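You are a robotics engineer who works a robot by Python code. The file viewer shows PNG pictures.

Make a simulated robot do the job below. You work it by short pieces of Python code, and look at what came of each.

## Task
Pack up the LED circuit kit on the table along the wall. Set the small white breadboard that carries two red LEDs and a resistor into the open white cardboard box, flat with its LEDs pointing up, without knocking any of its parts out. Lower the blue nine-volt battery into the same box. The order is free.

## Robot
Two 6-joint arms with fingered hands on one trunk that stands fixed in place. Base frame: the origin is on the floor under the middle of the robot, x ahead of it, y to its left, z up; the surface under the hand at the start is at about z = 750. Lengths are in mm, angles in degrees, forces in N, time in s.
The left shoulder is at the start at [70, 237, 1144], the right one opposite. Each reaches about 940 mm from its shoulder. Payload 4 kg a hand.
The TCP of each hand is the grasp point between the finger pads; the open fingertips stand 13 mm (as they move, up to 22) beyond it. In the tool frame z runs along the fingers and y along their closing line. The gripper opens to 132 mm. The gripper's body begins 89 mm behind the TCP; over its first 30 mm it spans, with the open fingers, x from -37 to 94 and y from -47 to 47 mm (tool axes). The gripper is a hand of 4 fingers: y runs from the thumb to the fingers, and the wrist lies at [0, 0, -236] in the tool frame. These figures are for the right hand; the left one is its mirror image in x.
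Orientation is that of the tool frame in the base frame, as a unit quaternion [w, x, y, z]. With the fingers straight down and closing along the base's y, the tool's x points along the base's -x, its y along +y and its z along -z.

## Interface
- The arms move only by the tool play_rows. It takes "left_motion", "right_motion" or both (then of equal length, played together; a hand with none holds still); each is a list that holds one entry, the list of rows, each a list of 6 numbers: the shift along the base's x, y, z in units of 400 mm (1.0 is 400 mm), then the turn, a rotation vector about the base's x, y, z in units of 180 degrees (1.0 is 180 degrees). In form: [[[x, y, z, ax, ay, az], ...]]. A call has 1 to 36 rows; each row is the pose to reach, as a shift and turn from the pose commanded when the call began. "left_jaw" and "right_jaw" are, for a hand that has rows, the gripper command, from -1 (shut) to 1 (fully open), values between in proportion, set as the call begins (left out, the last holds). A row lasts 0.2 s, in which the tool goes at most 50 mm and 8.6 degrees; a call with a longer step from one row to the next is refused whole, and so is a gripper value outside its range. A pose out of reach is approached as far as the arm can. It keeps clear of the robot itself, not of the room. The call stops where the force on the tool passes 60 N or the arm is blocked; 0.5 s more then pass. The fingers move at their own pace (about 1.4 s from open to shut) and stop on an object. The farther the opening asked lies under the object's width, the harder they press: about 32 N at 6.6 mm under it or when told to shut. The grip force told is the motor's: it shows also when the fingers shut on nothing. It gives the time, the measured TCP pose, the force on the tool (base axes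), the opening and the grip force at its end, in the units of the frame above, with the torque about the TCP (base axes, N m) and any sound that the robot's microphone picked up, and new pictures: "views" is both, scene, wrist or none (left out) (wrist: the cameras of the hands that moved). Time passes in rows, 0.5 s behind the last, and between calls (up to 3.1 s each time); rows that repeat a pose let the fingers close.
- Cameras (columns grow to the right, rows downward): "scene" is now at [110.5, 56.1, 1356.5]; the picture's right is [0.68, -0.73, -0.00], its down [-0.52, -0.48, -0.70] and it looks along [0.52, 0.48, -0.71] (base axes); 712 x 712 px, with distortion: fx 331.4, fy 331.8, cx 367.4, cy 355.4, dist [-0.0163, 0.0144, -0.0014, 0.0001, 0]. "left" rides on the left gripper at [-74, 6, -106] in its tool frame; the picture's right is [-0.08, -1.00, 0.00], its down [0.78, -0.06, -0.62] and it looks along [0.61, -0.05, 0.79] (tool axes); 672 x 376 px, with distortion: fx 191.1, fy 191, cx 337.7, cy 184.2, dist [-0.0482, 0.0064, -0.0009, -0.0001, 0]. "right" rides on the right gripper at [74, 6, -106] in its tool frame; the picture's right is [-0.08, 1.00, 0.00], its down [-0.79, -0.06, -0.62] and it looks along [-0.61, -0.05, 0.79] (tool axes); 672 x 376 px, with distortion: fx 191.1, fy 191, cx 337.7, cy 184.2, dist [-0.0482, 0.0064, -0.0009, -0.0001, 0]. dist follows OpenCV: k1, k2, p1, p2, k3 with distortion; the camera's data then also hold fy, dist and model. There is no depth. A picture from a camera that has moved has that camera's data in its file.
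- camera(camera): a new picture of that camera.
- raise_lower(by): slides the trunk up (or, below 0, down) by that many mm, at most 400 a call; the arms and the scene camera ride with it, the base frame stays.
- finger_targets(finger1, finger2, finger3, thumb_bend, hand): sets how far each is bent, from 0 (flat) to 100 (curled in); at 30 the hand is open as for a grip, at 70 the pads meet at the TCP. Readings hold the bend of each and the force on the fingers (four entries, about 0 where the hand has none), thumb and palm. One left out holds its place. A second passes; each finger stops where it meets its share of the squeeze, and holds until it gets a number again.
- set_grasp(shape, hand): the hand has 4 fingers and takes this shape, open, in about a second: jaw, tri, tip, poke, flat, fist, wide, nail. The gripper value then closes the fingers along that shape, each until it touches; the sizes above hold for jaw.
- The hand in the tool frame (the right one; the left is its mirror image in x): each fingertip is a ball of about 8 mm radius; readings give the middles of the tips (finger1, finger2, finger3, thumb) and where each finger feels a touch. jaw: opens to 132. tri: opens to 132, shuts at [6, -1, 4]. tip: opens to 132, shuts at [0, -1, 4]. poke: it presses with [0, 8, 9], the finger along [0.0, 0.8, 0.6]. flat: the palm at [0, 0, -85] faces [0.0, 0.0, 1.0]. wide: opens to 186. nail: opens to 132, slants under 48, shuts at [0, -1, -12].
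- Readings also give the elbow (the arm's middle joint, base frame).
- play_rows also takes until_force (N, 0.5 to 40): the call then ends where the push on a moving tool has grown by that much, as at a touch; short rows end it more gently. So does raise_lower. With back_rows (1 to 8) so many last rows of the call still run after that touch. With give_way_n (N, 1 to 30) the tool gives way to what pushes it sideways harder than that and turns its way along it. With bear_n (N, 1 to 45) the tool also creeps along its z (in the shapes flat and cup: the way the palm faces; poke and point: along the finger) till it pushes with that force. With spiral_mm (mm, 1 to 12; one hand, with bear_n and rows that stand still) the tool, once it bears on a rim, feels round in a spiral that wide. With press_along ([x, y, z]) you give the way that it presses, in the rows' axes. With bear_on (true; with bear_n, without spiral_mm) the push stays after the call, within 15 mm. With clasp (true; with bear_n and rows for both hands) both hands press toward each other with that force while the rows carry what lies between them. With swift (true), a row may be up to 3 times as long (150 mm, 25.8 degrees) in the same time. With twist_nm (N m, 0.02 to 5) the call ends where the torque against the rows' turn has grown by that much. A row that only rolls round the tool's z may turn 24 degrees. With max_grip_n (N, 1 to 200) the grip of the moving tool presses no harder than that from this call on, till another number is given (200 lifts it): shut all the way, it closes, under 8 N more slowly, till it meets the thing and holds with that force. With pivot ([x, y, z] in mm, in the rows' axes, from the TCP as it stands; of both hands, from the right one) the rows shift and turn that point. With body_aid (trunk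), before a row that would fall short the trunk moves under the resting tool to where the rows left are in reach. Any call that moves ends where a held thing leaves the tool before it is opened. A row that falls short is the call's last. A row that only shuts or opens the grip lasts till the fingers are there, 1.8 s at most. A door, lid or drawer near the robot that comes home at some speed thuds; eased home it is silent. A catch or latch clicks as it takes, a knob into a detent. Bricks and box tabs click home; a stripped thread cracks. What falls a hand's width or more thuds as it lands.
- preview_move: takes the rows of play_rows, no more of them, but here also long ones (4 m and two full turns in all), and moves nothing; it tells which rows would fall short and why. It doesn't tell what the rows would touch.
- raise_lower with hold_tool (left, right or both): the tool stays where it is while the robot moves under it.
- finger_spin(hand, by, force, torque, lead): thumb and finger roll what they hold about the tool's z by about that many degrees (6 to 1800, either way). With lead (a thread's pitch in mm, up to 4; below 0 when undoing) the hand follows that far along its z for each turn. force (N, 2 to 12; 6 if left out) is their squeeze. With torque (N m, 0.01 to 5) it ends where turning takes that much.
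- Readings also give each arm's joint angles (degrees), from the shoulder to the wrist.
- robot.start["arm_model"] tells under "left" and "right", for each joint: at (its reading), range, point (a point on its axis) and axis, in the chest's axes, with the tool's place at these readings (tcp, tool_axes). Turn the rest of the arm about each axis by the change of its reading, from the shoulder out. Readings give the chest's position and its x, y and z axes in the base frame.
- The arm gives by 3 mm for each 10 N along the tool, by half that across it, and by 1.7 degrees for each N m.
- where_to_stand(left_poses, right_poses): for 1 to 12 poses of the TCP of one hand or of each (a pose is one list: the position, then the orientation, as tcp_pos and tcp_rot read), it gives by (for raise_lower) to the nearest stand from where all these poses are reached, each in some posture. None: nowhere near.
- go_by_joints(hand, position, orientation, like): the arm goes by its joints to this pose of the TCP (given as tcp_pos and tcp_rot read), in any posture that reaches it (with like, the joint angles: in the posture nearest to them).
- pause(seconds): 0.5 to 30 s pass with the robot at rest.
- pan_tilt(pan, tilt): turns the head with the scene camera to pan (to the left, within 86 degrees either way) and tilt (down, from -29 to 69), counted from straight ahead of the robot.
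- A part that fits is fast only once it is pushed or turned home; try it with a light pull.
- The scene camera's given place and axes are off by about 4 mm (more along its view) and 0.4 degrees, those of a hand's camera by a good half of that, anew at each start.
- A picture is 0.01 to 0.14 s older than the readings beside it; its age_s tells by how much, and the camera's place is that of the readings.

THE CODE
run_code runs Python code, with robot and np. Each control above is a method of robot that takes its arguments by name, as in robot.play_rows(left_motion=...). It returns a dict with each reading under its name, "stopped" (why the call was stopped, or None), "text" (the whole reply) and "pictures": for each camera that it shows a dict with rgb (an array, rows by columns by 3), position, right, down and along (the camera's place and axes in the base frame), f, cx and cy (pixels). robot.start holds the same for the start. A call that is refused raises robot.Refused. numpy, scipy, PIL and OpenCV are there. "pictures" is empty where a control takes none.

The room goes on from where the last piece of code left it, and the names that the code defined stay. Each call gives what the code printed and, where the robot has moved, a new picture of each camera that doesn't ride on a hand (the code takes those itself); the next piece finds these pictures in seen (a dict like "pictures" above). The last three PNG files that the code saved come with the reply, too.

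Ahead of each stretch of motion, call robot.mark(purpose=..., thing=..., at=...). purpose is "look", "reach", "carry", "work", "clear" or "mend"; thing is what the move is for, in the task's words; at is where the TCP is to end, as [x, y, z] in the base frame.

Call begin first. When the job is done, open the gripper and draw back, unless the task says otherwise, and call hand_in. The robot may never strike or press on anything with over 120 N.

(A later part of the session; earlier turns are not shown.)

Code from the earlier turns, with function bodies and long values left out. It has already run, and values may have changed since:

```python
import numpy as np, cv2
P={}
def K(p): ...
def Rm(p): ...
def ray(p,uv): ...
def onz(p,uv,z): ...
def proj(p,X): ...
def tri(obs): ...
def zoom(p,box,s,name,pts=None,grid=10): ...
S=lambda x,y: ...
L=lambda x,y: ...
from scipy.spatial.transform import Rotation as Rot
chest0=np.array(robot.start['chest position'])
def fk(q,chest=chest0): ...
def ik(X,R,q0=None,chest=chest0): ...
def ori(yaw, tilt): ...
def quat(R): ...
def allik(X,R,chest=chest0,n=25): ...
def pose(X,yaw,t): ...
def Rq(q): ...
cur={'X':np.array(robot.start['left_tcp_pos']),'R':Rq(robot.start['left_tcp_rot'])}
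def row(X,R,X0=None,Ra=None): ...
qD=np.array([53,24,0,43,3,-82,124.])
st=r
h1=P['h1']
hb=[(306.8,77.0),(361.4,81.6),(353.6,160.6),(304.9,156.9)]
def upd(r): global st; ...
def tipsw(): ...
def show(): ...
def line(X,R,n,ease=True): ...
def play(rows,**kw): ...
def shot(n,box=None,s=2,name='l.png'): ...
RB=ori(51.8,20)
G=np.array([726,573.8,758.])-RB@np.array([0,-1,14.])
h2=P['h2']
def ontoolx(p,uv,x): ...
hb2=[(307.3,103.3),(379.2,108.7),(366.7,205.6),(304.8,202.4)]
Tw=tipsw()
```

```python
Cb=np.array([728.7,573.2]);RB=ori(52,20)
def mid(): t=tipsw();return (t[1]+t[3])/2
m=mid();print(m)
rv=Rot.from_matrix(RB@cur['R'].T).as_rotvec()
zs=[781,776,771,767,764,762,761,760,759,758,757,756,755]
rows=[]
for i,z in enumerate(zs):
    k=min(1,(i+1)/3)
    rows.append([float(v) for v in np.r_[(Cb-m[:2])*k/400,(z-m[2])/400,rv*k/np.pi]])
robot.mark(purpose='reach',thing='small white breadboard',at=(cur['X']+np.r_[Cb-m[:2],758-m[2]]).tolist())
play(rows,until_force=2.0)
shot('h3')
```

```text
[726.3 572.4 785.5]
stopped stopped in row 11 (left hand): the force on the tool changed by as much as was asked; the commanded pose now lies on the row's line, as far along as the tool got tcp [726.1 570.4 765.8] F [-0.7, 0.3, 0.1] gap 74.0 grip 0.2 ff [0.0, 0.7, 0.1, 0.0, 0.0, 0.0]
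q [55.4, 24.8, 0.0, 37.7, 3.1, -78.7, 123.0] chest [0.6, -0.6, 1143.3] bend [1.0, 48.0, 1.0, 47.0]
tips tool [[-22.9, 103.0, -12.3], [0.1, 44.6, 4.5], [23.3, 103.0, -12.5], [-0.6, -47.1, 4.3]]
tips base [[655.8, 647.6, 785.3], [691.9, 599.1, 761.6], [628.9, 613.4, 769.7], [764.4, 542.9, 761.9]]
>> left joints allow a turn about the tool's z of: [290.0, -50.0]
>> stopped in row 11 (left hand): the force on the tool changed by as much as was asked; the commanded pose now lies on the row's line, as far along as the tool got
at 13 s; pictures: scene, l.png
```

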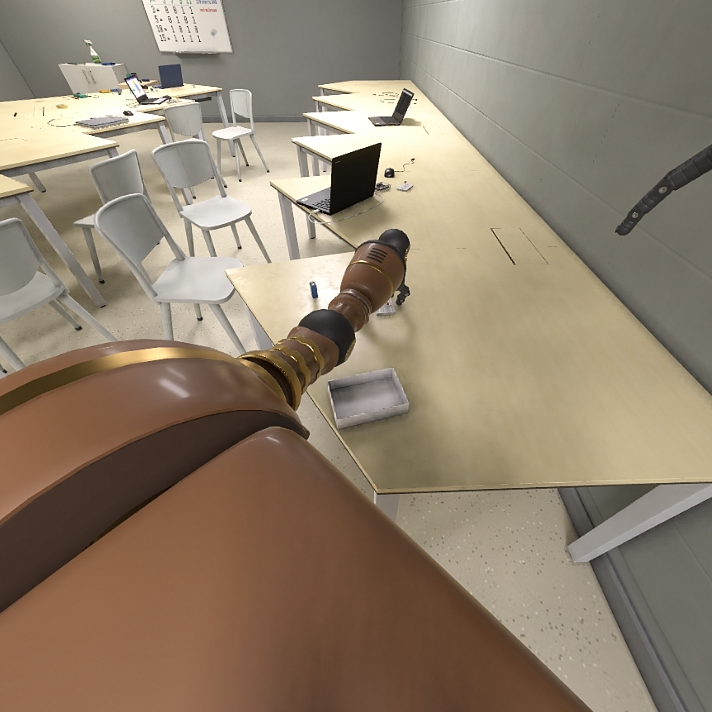

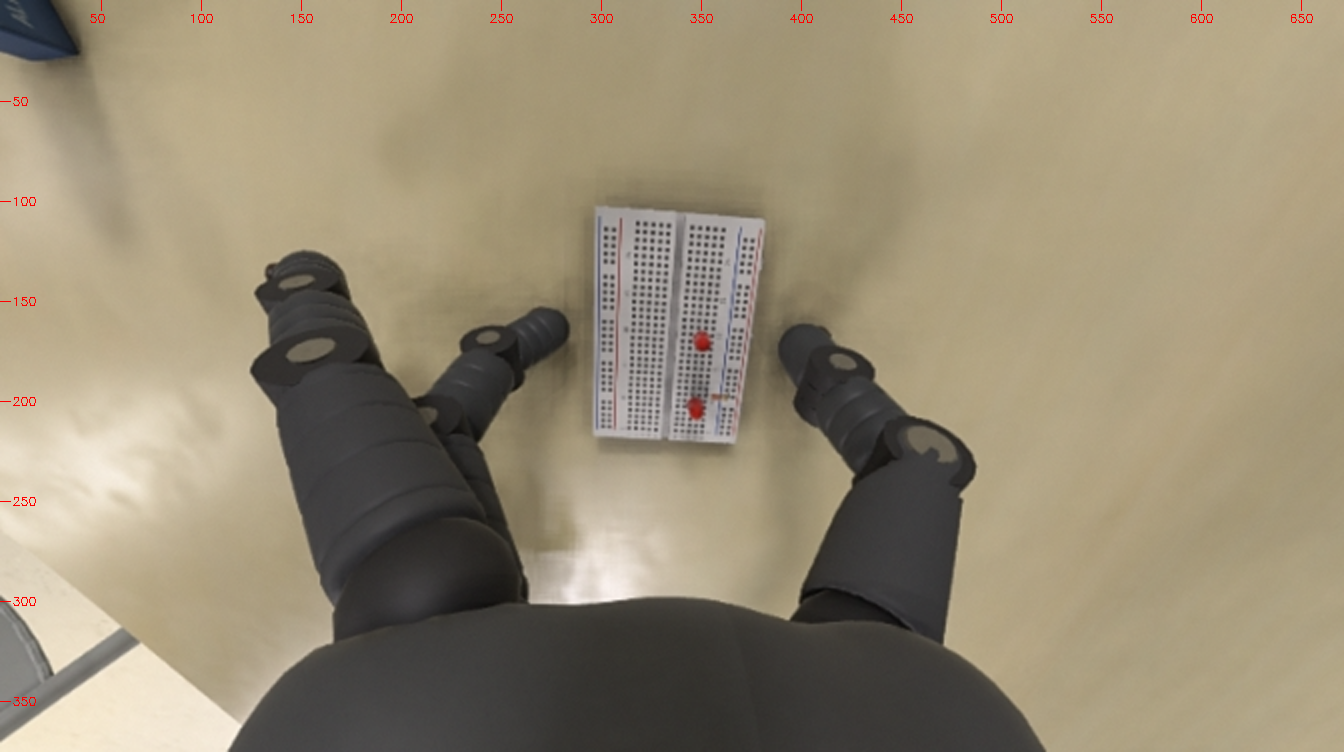

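```python
print(st['text'])
h3=P['h3'];zoom(h3,(225,90,445,235),6,'a.png',pts=proj(h3,tipsw()))
```

```text
clock: 12.9
left_tcp_pos: [726.1, 570.4, 765.8]
left_tcp_rot: [0.155, -0.431, 0.886, 0.076]
left_contact_force: [-0.7, 0.3, 0.1]
left_ft_torque: [0.0, -0.01, -0.02]
left_finger_gap: 74.0
left_finger_force: 0.2
left_shape: tip
left_bend: [1.0, 48.0, 1.0, 47.0]
left_finger forces: [0.0, 0.7, 0.1, 0.0, 0.0, 0.0]
left_fingertips: [[-22.9, 103.0, -12.3], [0.1, 44.6, 4.5], [23.3, 103.0, -12.5], [-0.6, -47.1, 4.3]]
left_touch: [-, [5.2, 46.3, 13.6], -, -]
left_joint angles: [55.4, 24.8, 0.0, 37.7, 3.1, -78.7, 123.0]
left_elbow: [356.8, 387.1, 988.3]
right_tcp_pos: [666.7, 25.2, 1171.0]
right_tcp_rot: [0.0, 0.0, 1.0, 0.0]
right_contact_force: [0.1, 0.4, 0.4]
right_ft_torque: [0.01, 0.0, -0.01]
right_finger_gap: 131.9
right_finger_force: 0.1
right_shape: jaw
right_bend: [30.0, 30.0, 30.0, 30.0]
right_finger forces: [0.1, 0.1, 0.1, 0.1, 0.0, 0.0]
right_fingertips: [[22.6, 74.5, 5.0], [0.4, 74.4, 5.4], [-23.0, 74.5, 4.8], [0.1, -74.6, 3.2]]
right_joint angles: [110.7, -21.9, 0.0, 6.2, 8.4, -115.3, -65.8]
right_elbow: [368.5, -102.4, 1294.1]
left joints allow a turn about the tool's z of: [290.0, -50.0]
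trunk travel left (down, up): [-627.0, 313.0]
chest position: [0.6, -0.6, 1143.3]
chest axes: [[1.0, 0.0002, -0.0004], [-0.0002, 1.0, 0.0], [0.0004, 0.0, 1.0]]
head pan, tilt: [42.9, 45.3]
stopped in row 11 (left hand): the force on the tool changed by as much as was asked; the commanded pose now lies on the row's line, as far along as the tool got
at 13 s; pictures: a.png
```

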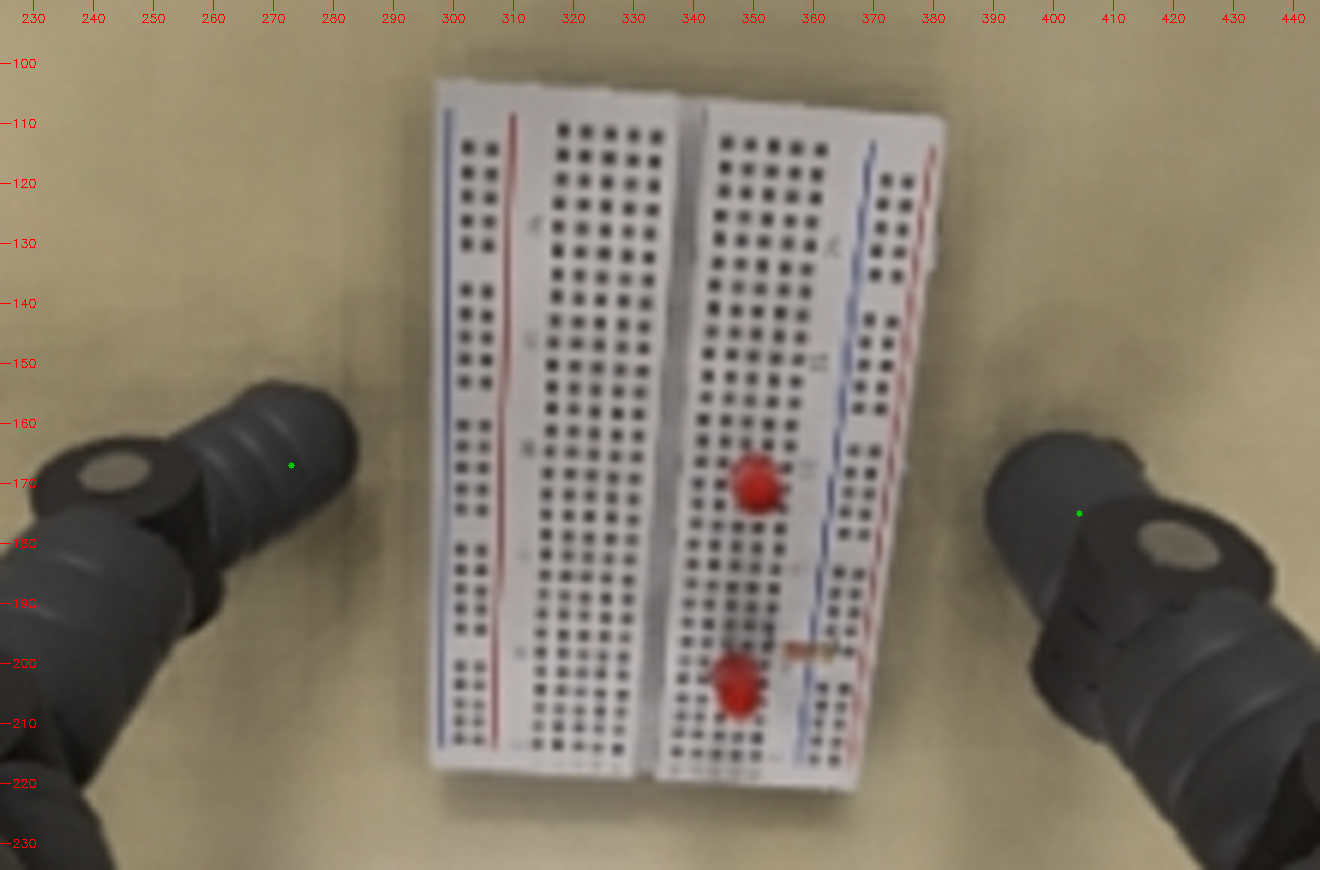

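```python
robot.mark(purpose='reach',thing='small white breadboard',at=cur['X'].tolist())
play([[0,0,0,0,0,0]]*6,left_jaw=-1,max_grip_n=8,bear_n=2.5,press_along=[0,0,-1])
print(st.get('left_touch'))
p=shot('h4');zoom(p,(225,90,445,235),6,'a.png',pts=proj(p,tipsw()))
```

```text
stopped None tcp [727.5 572.2 766. ] F [0.3, -0.3, 2.8] gap 49.9 grip 5.7 ff [0.1, 4.8, 0.6, 0.0, 5.0, 0.1]
q [55.8, 24.7, 0.0, 37.1, 2.9, -78.5, 122.9] chest [0.2, -0.7, 1143.3] bend [23.0, 55.0, 21.0, 55.0]
tips tool [[-23.1, 80.5, 1.5], [0.6, 32.4, 5.2], [22.3, 82.2, 0.6], [0.0, -35.6, 4.4]]
tips base [[677.9, 639.4, 772.5], [702.7, 593.1, 760.9], [650.0, 606.6, 757.9], [756.4, 551.4, 761.8]]
>> left joints allow a turn about the tool's z of: [290.0, -50.0]
[None, [1.5, 27.3, 7.4], [25.3, 82.6, 8.7], [0.9, -27.5, 6.9]]
at 16 s; pictures: scene, l.png, a.png
```

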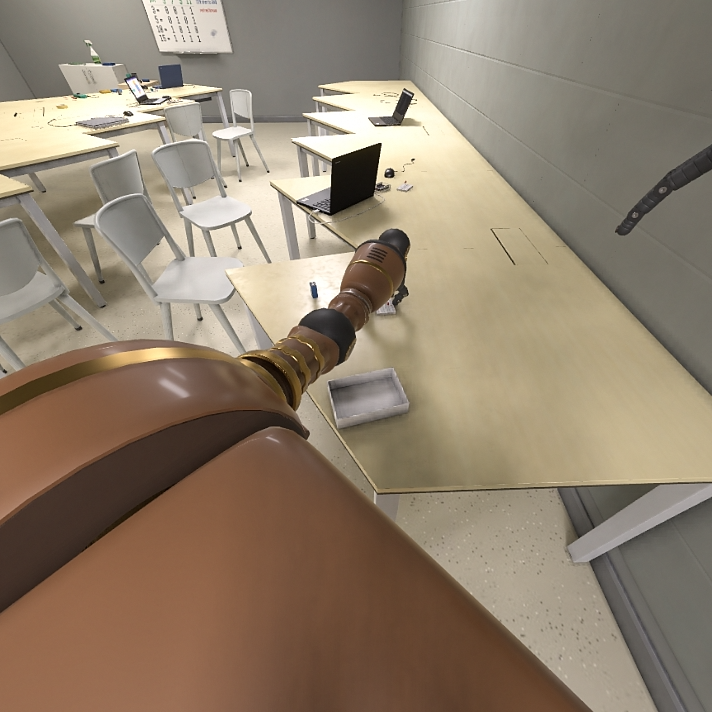

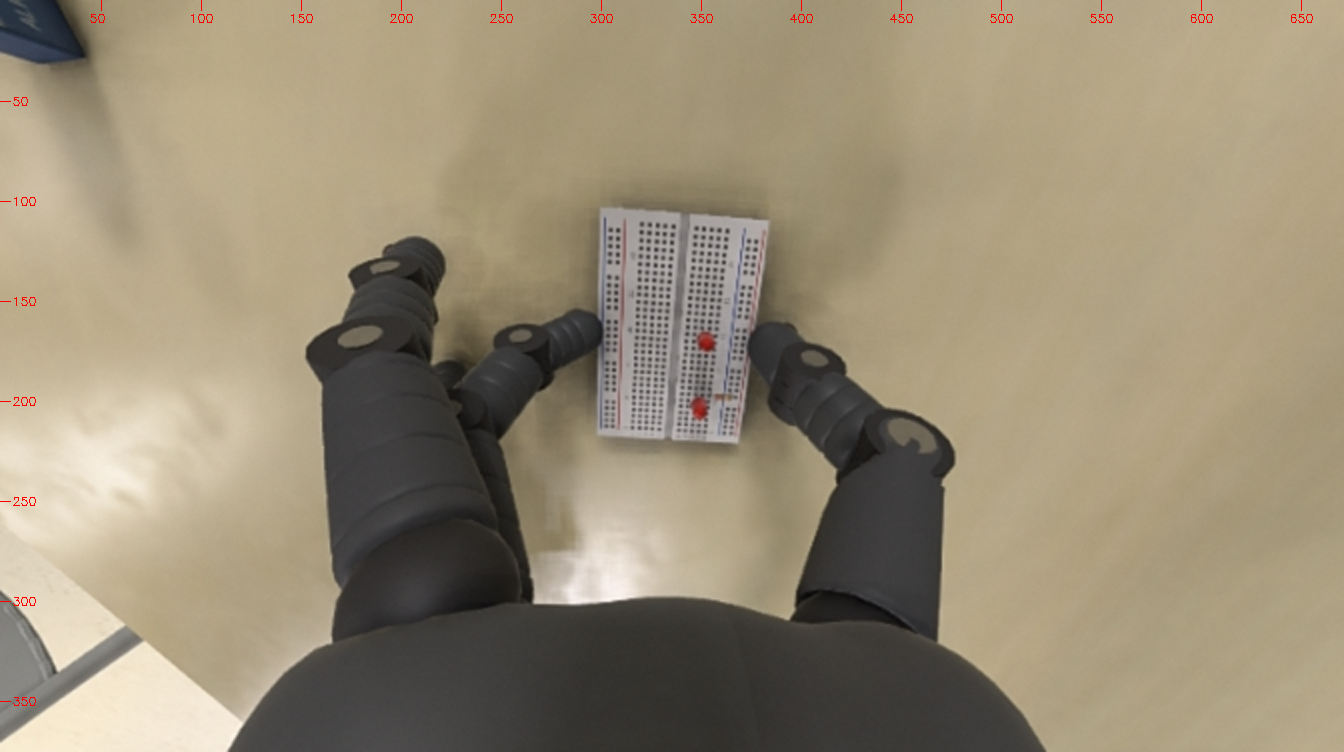

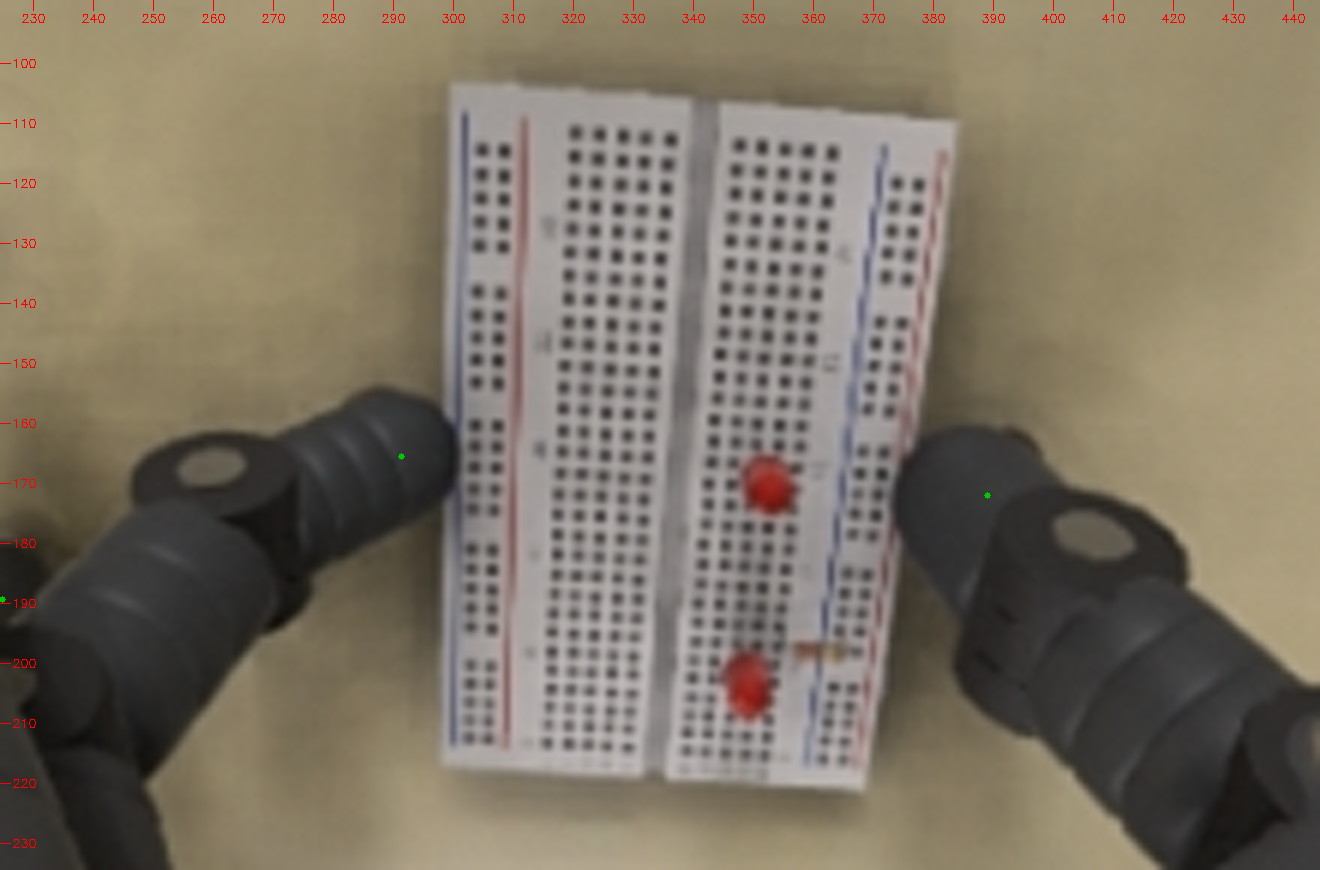

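```python
robot.mark(purpose='reach',thing='small white breadboard',at=cur['X'].tolist())
r=robot.finger_targets(finger1=0,finger3=0,hand='left');upd(r);show();print(st.get('left_touch'))
p=shot('h5');zoom(p,(225,90,445,235),6,'a.png',pts=proj(p,tipsw()))
```

```text
stopped None tcp [727.5 572.2 765.5] F [0.3, -0.7, 2.4] gap 118.6 grip 6.0 ff [0.0, 5.3, 0.0, 0.0, 5.4, 0.0]
q [55.6, 24.8, 0.0, 37.4, 3.1, -78.4, 123.0] chest [0.3, -0.7, 1143.4] bend [8.0, 55.0, 13.0, 55.0]
tips tool [[-22.8, 95.6, -6.0], [0.6, 32.4, 5.2], [23.2, 89.9, -2.1], [0.0, -35.6, 4.4]]
tips base [[664.1, 646.3, 778.7], [702.7, 593.1, 760.3], [642.8, 609.8, 759.4], [756.5, 551.5, 761.4]]
[None, [1.4, 27.1, 6.3], None, [0.8, -27.9, 5.6]]
at 17 s; pictures: scene, l.png, a.png
```

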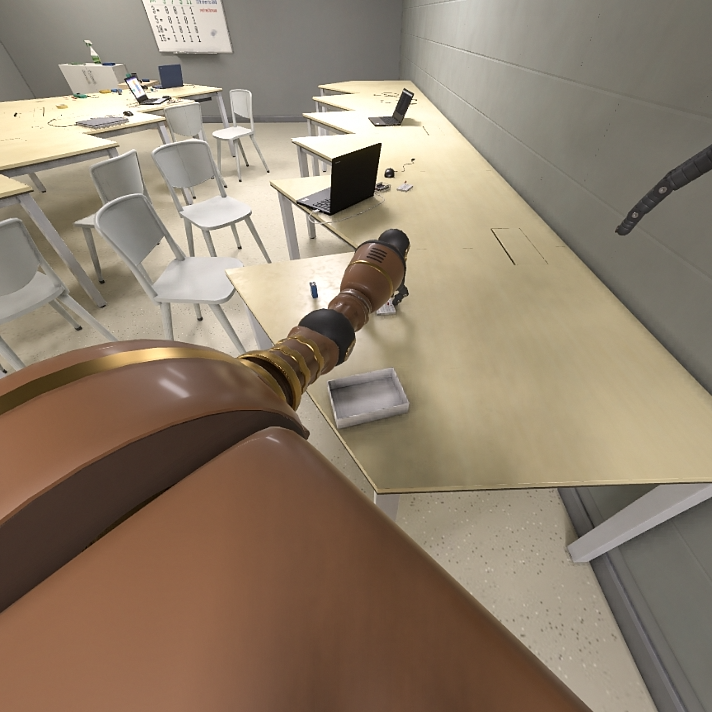

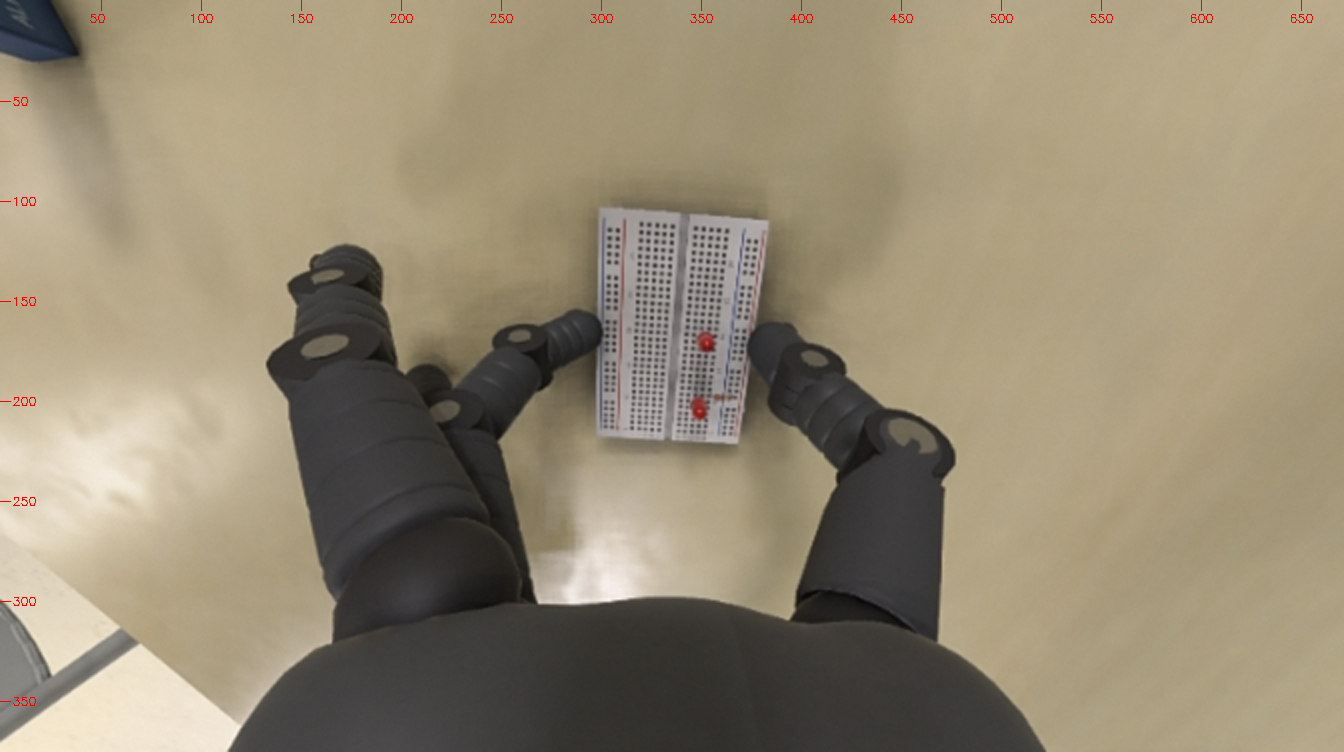

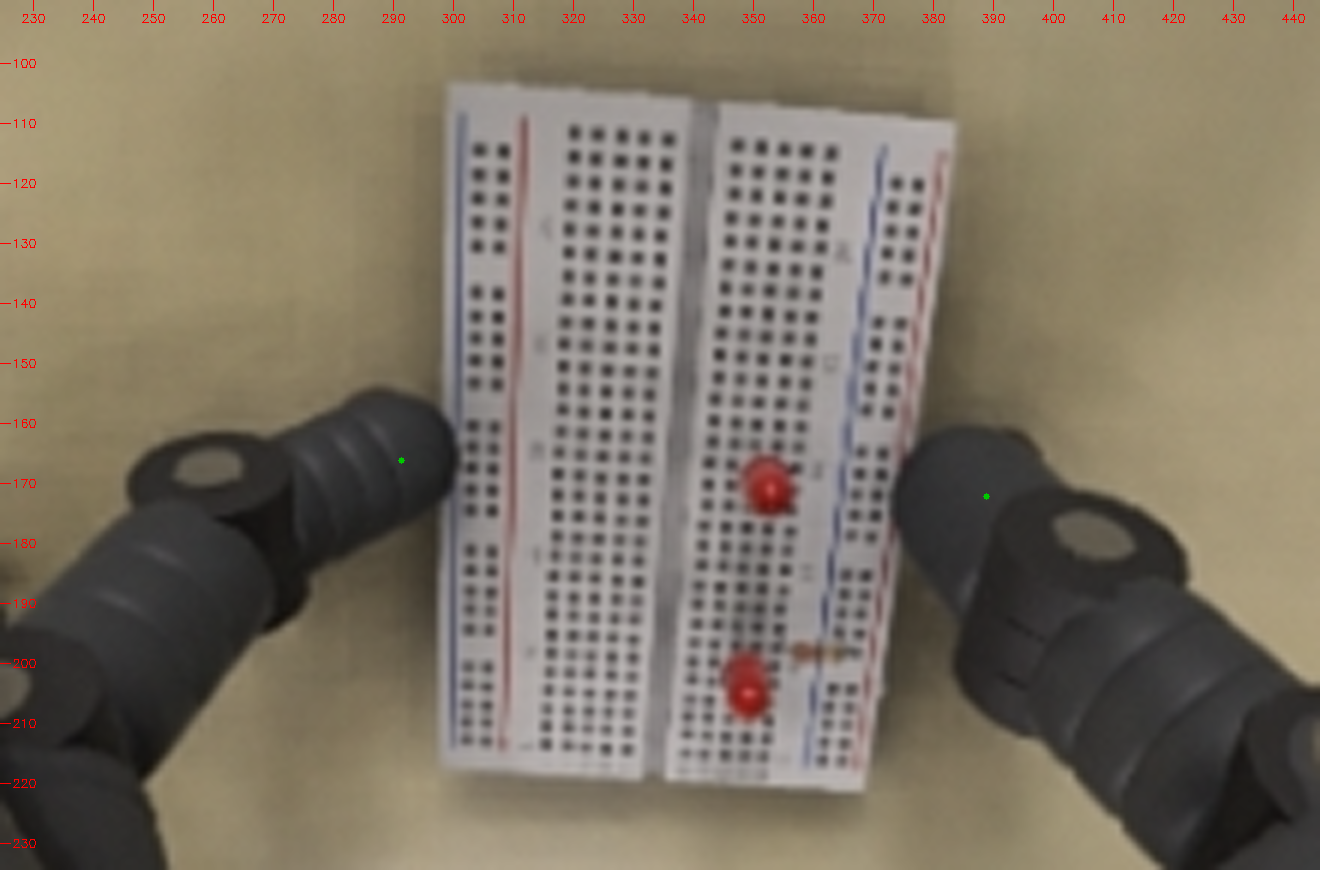

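```python
robot.mark(purpose='carry',thing='small white breadboard',at=[434,376,768])
play(line(cur['X']+[0,0,15],cur['R'],5));print(st.get('left_touch'))
p=shot('h6');zoom(p,(225,90,445,235),6,'a.png',pts=proj(p,tipsw()))
```

```text
stopped stopped in row 5 (left hand): the held thing left the tool; the commanded pose is now the measured one tcp [726.  571.8 774.4] F [0.8, -0.7, 0.3] gap 121.6 grip 0.1 ff [0.0, 0.0, 0.0, 0.0, 0.0, 0.1]
q [55.4, 25.1, 0.0, 39.5, 3.3, -80.4, 122.9] chest [0.7, -0.4, 1143.3] bend [0.0, 61.0, 12.0, 57.0]
tips tool [[-22.8, 104.6, -14.4], [0.4, 24.1, 4.6], [23.2, 91.3, -3.3], [-0.3, -28.9, 2.8]]
tips base [[653.9, 649.4, 795.5], [707.8, 587.6, 769.9], [640.0, 610.1, 769.5], [749.5, 554.9, 771.9]]
>> left joints allow a turn about the tool's z of: [290.0, -50.0]
>> stopped in row 5 (left hand): the held thing left the tool; the commanded pose is now the measured one
None
at 18 s; pictures: scene, l.png, a.png
```

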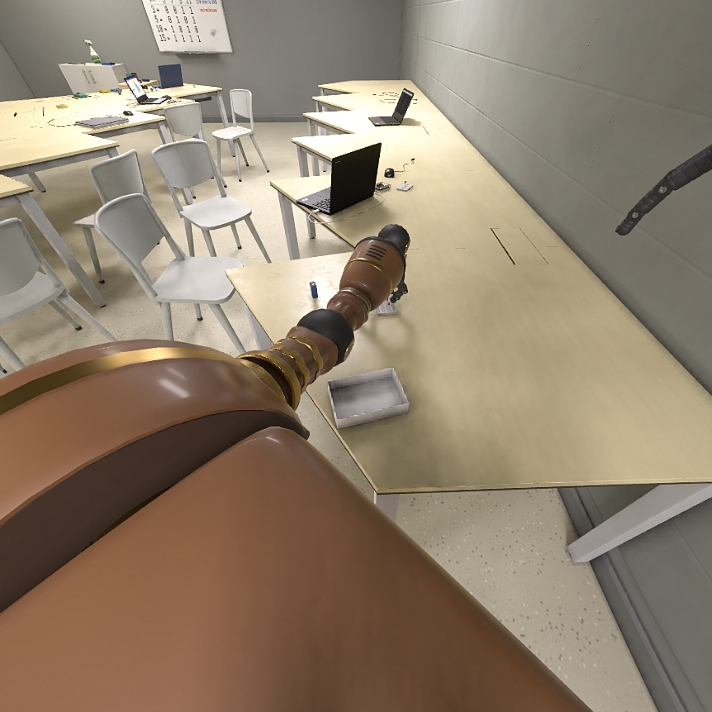

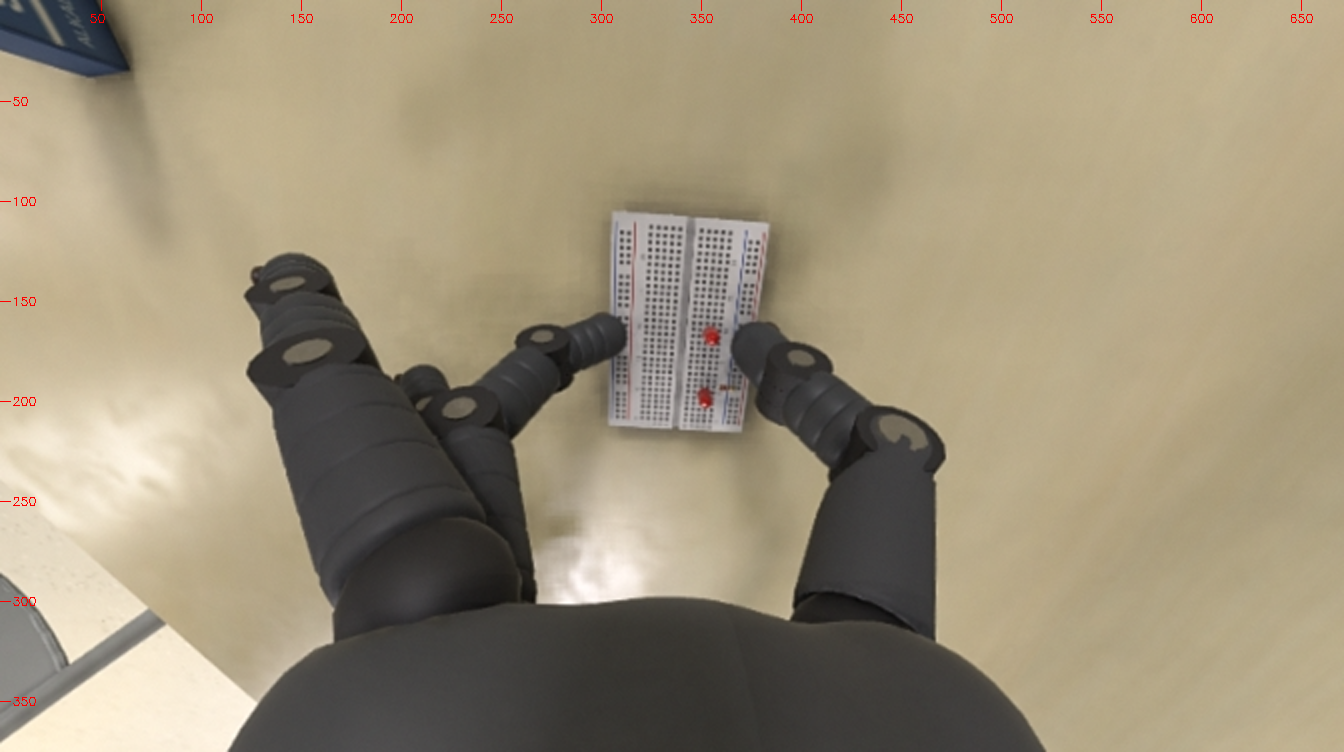

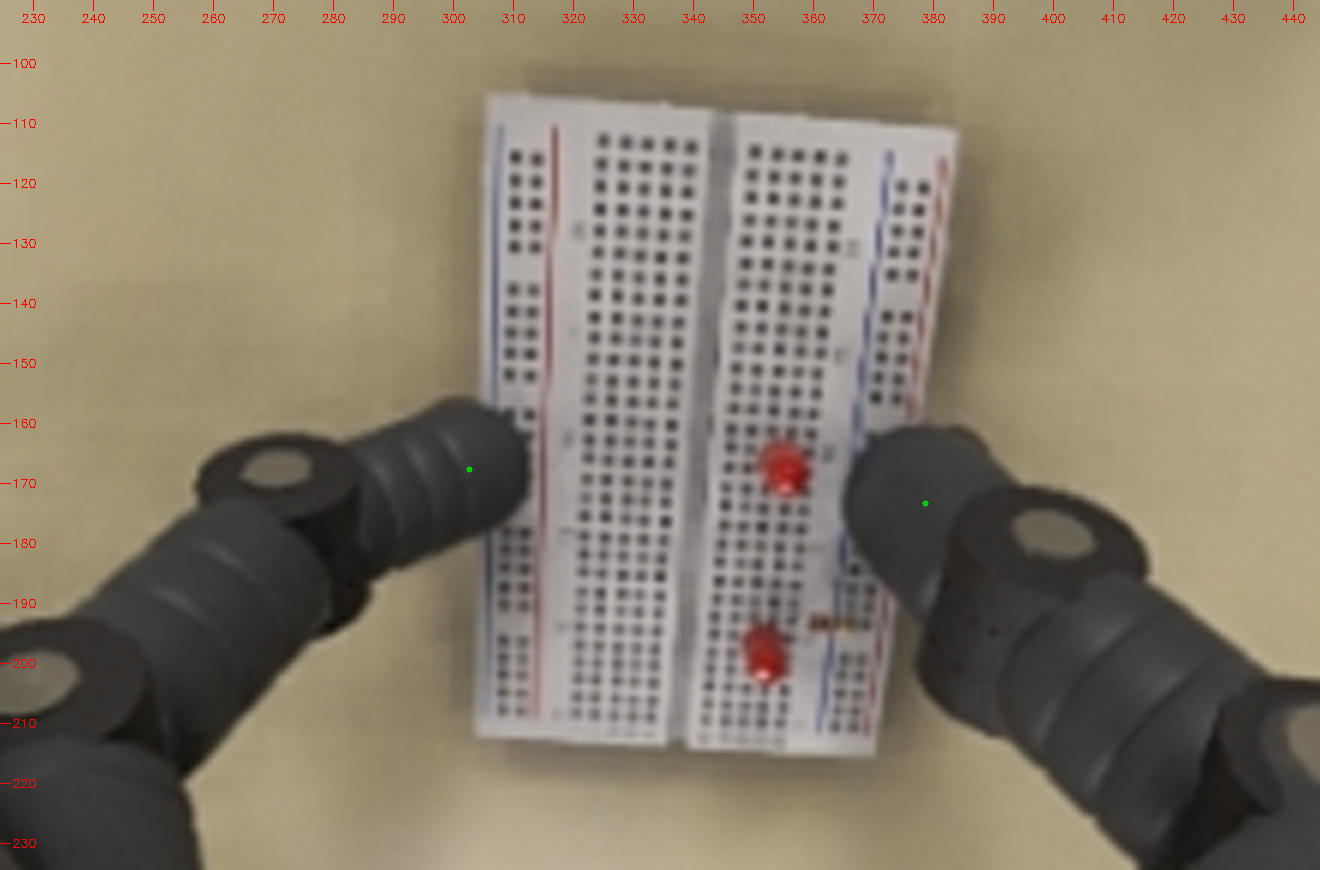

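```python
for dz in (0,60,100,140,180):
  ch=chest0+[0,0,dz]
  for nm,X,yaw in [('drag',[650,520,764],54),('drag',[620,500,764],55),('drag',[590,480,764],56),('box',[434,376,766],58),('box hi',[434,376,815],58),('box long',[442,371,815],-32)]:
        q,e=ik(np.array(X,float),ori(yaw,0),qD,ch)
        print(dz,nm,X,q,round(e,1),'elbow',fk(q,ch)[2][3])
def ontoolx2(p,uv,x):
    # camera fixed in the tool frame
    Rc=Rm(h2)@Rq(ST2['left_tcp_rot']) if False else None
Rct=Rm(P['h6'])@cur['R'];oc=cur['R'].T@(np.array(P['h6']['position'])-cur['X']);print(oc)
camT=dict(P['h6']);camT.update(position=oc,right=Rct[0],down=Rct[1],along=Rct[2])
def tx(uv,x):
    o,d=ray(camT,uv);return o+d*(x-o[0])/d[0]
for n,a,b,xx in [('f open',(216,169),(230,162.5),-8.7),('f 74',(243.5,168),(272.7,164),-8.7),('f grip',(259,167.5),(289.5,165.5),-8.7),('f 37',(270.5,167.5),(301,167),-8.7),
  ('t open',(453.5,183),(440,177),-9.5),('t 74',(421,180.5),(401.5,173.5),-9.5),('t grip',(407,178.5),(386,172.5),-9.5),('t 37',(400,178.5),(378,172.5),-9.5)]:
    A,B=tx(a,xx),tx(b,0);d=B-A;print(n,A,B,round(np.degrees(np.arctan2(abs(A[1])-abs(B[1]),d[2])),1))
```

```text
0 drag [650, 520, 764] [  49.    28.1    0.    49.9   18.4 -101.8  125.9] 0.0 elbow [329.3 405.  959.5]
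0 drag [620, 500, 764] [  40.5   29.5    0.    64.2   23.1 -107.3  132. ] 0.0 elbow [296.5 412.8 926.4]
0 drag [590, 480, 764] [  33.5   31.     0.    75.6   27.3 -110.9  138.1] 0.0 elbow [266.  420.6 904.3]
0 box [434, 376, 766] [   4.7   40.1    0.   118.4   45.7 -115.   168. ] 5.1 elbow [123.8 466.9 872.5]
0 box hi [434, 376, 815] [   7.3   47.1    0.   120.9   55.3 -115.   172. ] 16.8 elbow [132.1 498.9 905.4]
0 box long [442, 371, 815] [   7.6   46.8    0.   121.4   55.5 -115.    83.8] 19.3 elbow [133.8 497.4 904.2]
60 drag [650, 520, 764] [ 48.2  26.6   0.   41.6  17.4 -92.9 124.4] 0.0 elbow [ 330.1  396.4 1013.1]
60 drag [620, 500, 764] [ 38.4  27.8   0.   58.   21.7 -99.2 130.5] 0.0 elbow [291.8 403.2 974.3]
60 drag [590, 480, 764] [  30.9   28.9    0.    70.2   25.3 -103.2  136.3] 0.0 elbow [258.  409.6 950.1]
60 box [434, 376, 766] [   1.6   33.5    0.   113.1   36.1 -110.7  161.4] 0.0 elbow [110.  433.9 905.3]
60 box hi [434, 376, 815] [   4.4   38.3    0.   117.4   43.2 -115.   166.4] 2.5 elbow [123.  458.1 925. ]
60 box long [442, 371, 815] [   5.3   36.9    0.   116.6   42.1 -115.    75.5] 6.7 elbow [127.7 451.3 920.7]
100 drag [650, 520, 764] [ 49.8  25.3   0.   32.4  16.1 -85.3 122.8] 0.0 elbow [ 338.   389.4 1058.3]
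100 drag [620, 500, 764] [ 38.2  26.4   0.   52.1  20.5 -93.2 129.1] 0.0 elbow [ 293.3  395.6 1010.4]
100 drag [590, 480, 764] [ 30.   27.4   0.   65.2  23.7 -97.6 134.8] 0.0 elbow [256.5 401.1 983.4]
100 box [434, 376, 766] [  -0.2   30.3    0.   108.9   31.6 -106.   157.8] 0.0 elbow [100.3 416.8 933.5]
100 box hi [434, 376, 815] [   2.2   34.2    0.   113.9   37.2 -111.7  162.2] 0.0 elbow [112.6 437.8 948.3]
100 box long [442, 371, 815] [   3.8   32.     0.   112.8   35.  -112.9   70.9] 0.0 elbow [121.5 426.  941.9]
140 drag [650, 520, 764] [ 58.5  23.8   0.   10.2  12.9 -71.2 119.2] 1.6 elbow [ 366.1  381.  1138.7]
140 drag [620, 500, 764] [ 39.2  25.    0.   44.2  19.1 -86.4 127.4] 0.0 elbow [ 299.9  387.4 1051.3]
140 drag [590, 480, 764] [ 30.   25.8   0.   59.   22.1 -91.7 133.1] 0.0 elbow [ 258.9  391.9 1019.5]
140 box [434, 376, 766] [  -1.4   27.2    0.   104.    27.7 -101.1  154.5] 0.0 elbow [ 93.9 399.9 963.7]
140 box hi [434, 376, 815] [   0.1   31.     0.   109.9   32.6 -107.1  158.6] 0.0 elbow [102.2 420.6 976. ]
140 box long [442, 371, 815] [   1.7   29.1    0.   108.8   30.7 -108.1   67.5] 0.0 elbow [110.7 410.2 970.9]
180 drag [650, 520, 764] [ 55.2  23.2   0.   10.2  14.  -66.6 119.4] 15.5 elbow [ 358.5  377.3 1160.9]
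180 drag [620, 500, 764] [ 42.5  23.4   0.   32.2  17.4 -77.8 124.9] 0.0 elbow [ 315.6  378.5 1102. ]
180 drag [590, 480, 764] [ 31.2  24.1   0.   51.1  20.5 -85.  131.1] 0.0 elbow [ 266.4  382.4 1059.5]
180 box [434, 376, 766] [ -1.8  24.3   0.   98.4  24.5 -95.9 151.5] 0.0 elbow [ 91.  383.8 995.8]
180 box hi [434, 376, 815] [  -1.2   27.9    0.   105.2   28.6 -102.2  155.2] 0.0 elbow [  95.   403.6 1005.7]
180 box long [442, 371, 815] [   0.3   26.2    0.   104.1   26.9 -103.    64.3] 0.0 elbow [ 103.3  394.4 1001.8]
[ -73.8    5.4 -106.6]
f open [ -8.7  70.9 -16.1] [ 0.  74.3  4.6] -9.2
f 74 [ -8.7  56.  -13.4] [ 0.  45.2  6.2] 28.9
f grip [ -8.7  47.4 -11.8] [ 0.  33.5  5.7] 38.6
f 37 [ -8.7  40.8 -11. ] [ 0.  25.3  4.8] 44.4
t open [ -9.5 -70.4 -15.8] [  0.  -74.4   4. ] -11.3
t 74 [ -9.5 -49.8 -15.4] [  0.  -45.9   5.1] 10.7
t grip [ -9.5 -41.4 -14.3] [  0.  -34.6   5. ] 19.4
t 37 [ -9.5 -36.9 -14.8] [  0.  -28.7   4.3] 23.3
at 18 s; pictures: none, as the robot has not moved
```

```python
h6=P['h6']
C=np.array([onz(h6,h,759) for h in [(305.6,105),(384.2,111),(370.3,215.4),(303.6,212.2)]]);d=np.roll(C,-1,0)-C
print(C.mean(0),np.linalg.norm(d,axis=1),np.degrees(np.arctan2(d[:,1],d[:,0])))
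off=np.array([2.0,-1.0,0])
cb=C.mean(0)+off
T=cb-cur['R']@np.array([0,-1.5,4.5]);T[2]=765.6;print(T,cur['X'])
d=T-cur['X']
robot.mark(purpose='mend',thing='small white breadboard',at=T.tolist())
rows=[[0,0,1/400,0,0,0],[d[0]/800,d[1]/800,1.5/400,0,0,0],[d[0]/400,d[1]/400,1/400,0,0,0]]+[[d[0]/400,d[1]/400,z/400,0,0,0] for z in (-1,-4,-6.5,-8,d[2],d[2]-.7)]
rows=[[float(v) for v in r_] for r_ in rows]
play(rows,left_jaw=0.05,until_force=3.0);print(st.get('left_touch'))
p=shot('h7');zoom(p,(225,90,445,235),6,'a.png',pts=proj(p,tipsw()))
```

```text
[729.7 571.8 759. ] [54.7 81.2 54.8 81.3] [ -37.8 -127.8  142.3   52.1]
[729.6 570.6 765.6] [726.  571.8 774.4]
stopped None tcp [728.8 569.4 768.4] F [0.8, -0.6, 0.6] gap 68.3 grip 0.1 ff [0.0, 0.0, 0.0, 0.0, 0.0, 0.0]
q [56.5, 24.5, 0.0, 36.1, 2.6, -78.1, 122.9] chest [0.6, -0.5, 1143.3] bend [0.0, 49.0, 1.0, 49.0]
tips tool [[-22.4, 102.7, -12.2], [0.0, 42.7, 5.1], [23.4, 102.5, -11.8], [0.6, -44.4, 2.5]]
tips base [[658.4, 646.1, 787.3], [696.3, 597.1, 763.5], [632.1, 612.2, 771.4], [763.9, 542.2, 765.9]]
>> left joints allow a turn about the tool's z of: [290.0, -50.0]
None
at 20 s; pictures: scene, l.png, a.png
```

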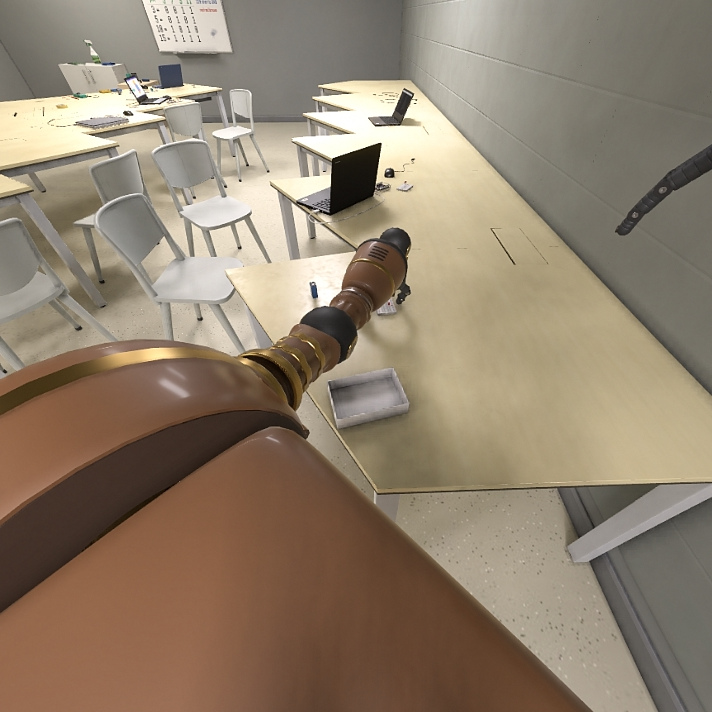

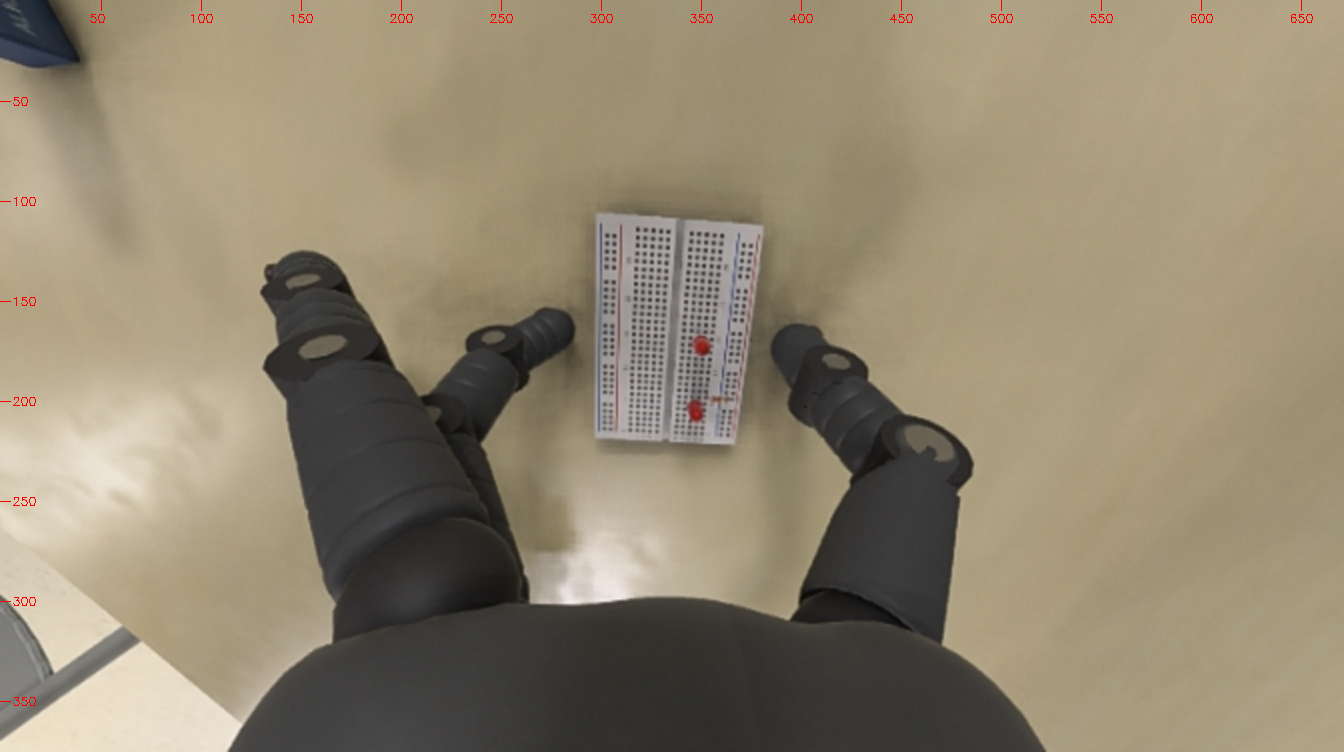

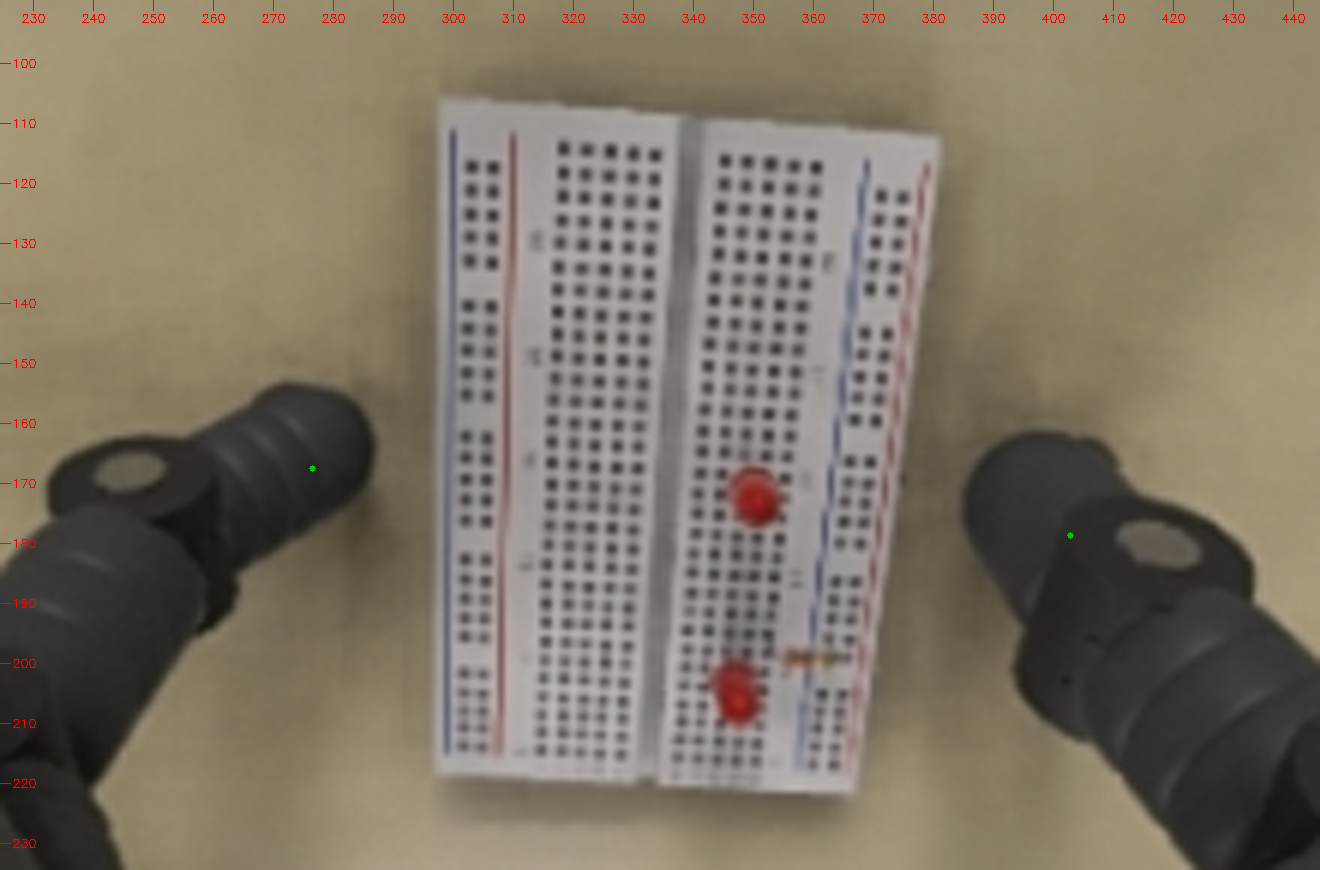

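```python
a=np.array([np.cos(np.radians(52)),np.sin(np.radians(52)),0])
rows=[[float(v) for v in np.r_[0.6*k/400,0.8*k/400,-2*k/400,a*0.9*k/180]] for k in (.5,1,1,1)]
play(rows,bear_n=5,press_along=[0,0,-1]);print(st.get('left_touch'))
r=robot.finger_targets(finger1=0,finger2=60,finger3=0,thumb_bend=58,hand='left');upd(r);show();print(st.get('left_touch'))
p=shot('h8');zoom(p,(225,90,445,235),6,'a.png',pts=proj(p,tipsw()))
```

```text
stopped None tcp [731.4 571.5 764.8] F [0.0, -0.9, 5.0] gap 68.2 grip 0.1 ff [0.0, 0.5, 0.0, 0.0, 4.5, 0.1]
q [57.6, 24.2, 0.0, 33.7, 1.6, -76.8, 122.7] chest [-0.5, 0.0, 1144.1] bend [0.0, 49.0, 1.0, 50.0]
tips tool [[-22.4, 102.7, -12.2], [0.0, 42.7, 5.1], [23.4, 102.5, -11.8], [0.6, -44.4, 2.5]]
tips base [[661.2, 648.1, 784.6], [698.9, 599.3, 760.3], [634.7, 614.3, 768.6], [766.5, 544.3, 761.9]]
>> left joints allow a turn about the tool's z of: [290.0, -50.0]
[None, [4.9, 44.0, 14.0], None, [5.9, -49.5, 13.2]]
stopped None tcp [731.6 570.8 765.8] F [0.0, -1.0, 4.7] gap 131.5 grip 2.9 ff [0.1, 1.5, 0.0, 0.0, 4.5, 0.1]
q [57.7, 24.1, 0.0, 33.6, 1.5, -76.6, 122.9] chest [-0.2, 0.0, 1144.1] bend [0.0, 55.0, 0.0, 52.0]
tips tool [[-22.9, 106.1, -13.9], [-0.7, 32.9, 4.9], [23.3, 103.0, -12.9], [-0.3, -38.6, 3.3]]
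tips base [[658.5, 649.4, 787.3], [707.1, 593.0, 761.6], [634.3, 613.7, 770.5], [762.8, 548.1, 762.6]]
[None, [3.3, 30.0, 10.2], None, [5.0, -41.6, 13.5]]
at 22 s; pictures: scene, l.png, a.png
```

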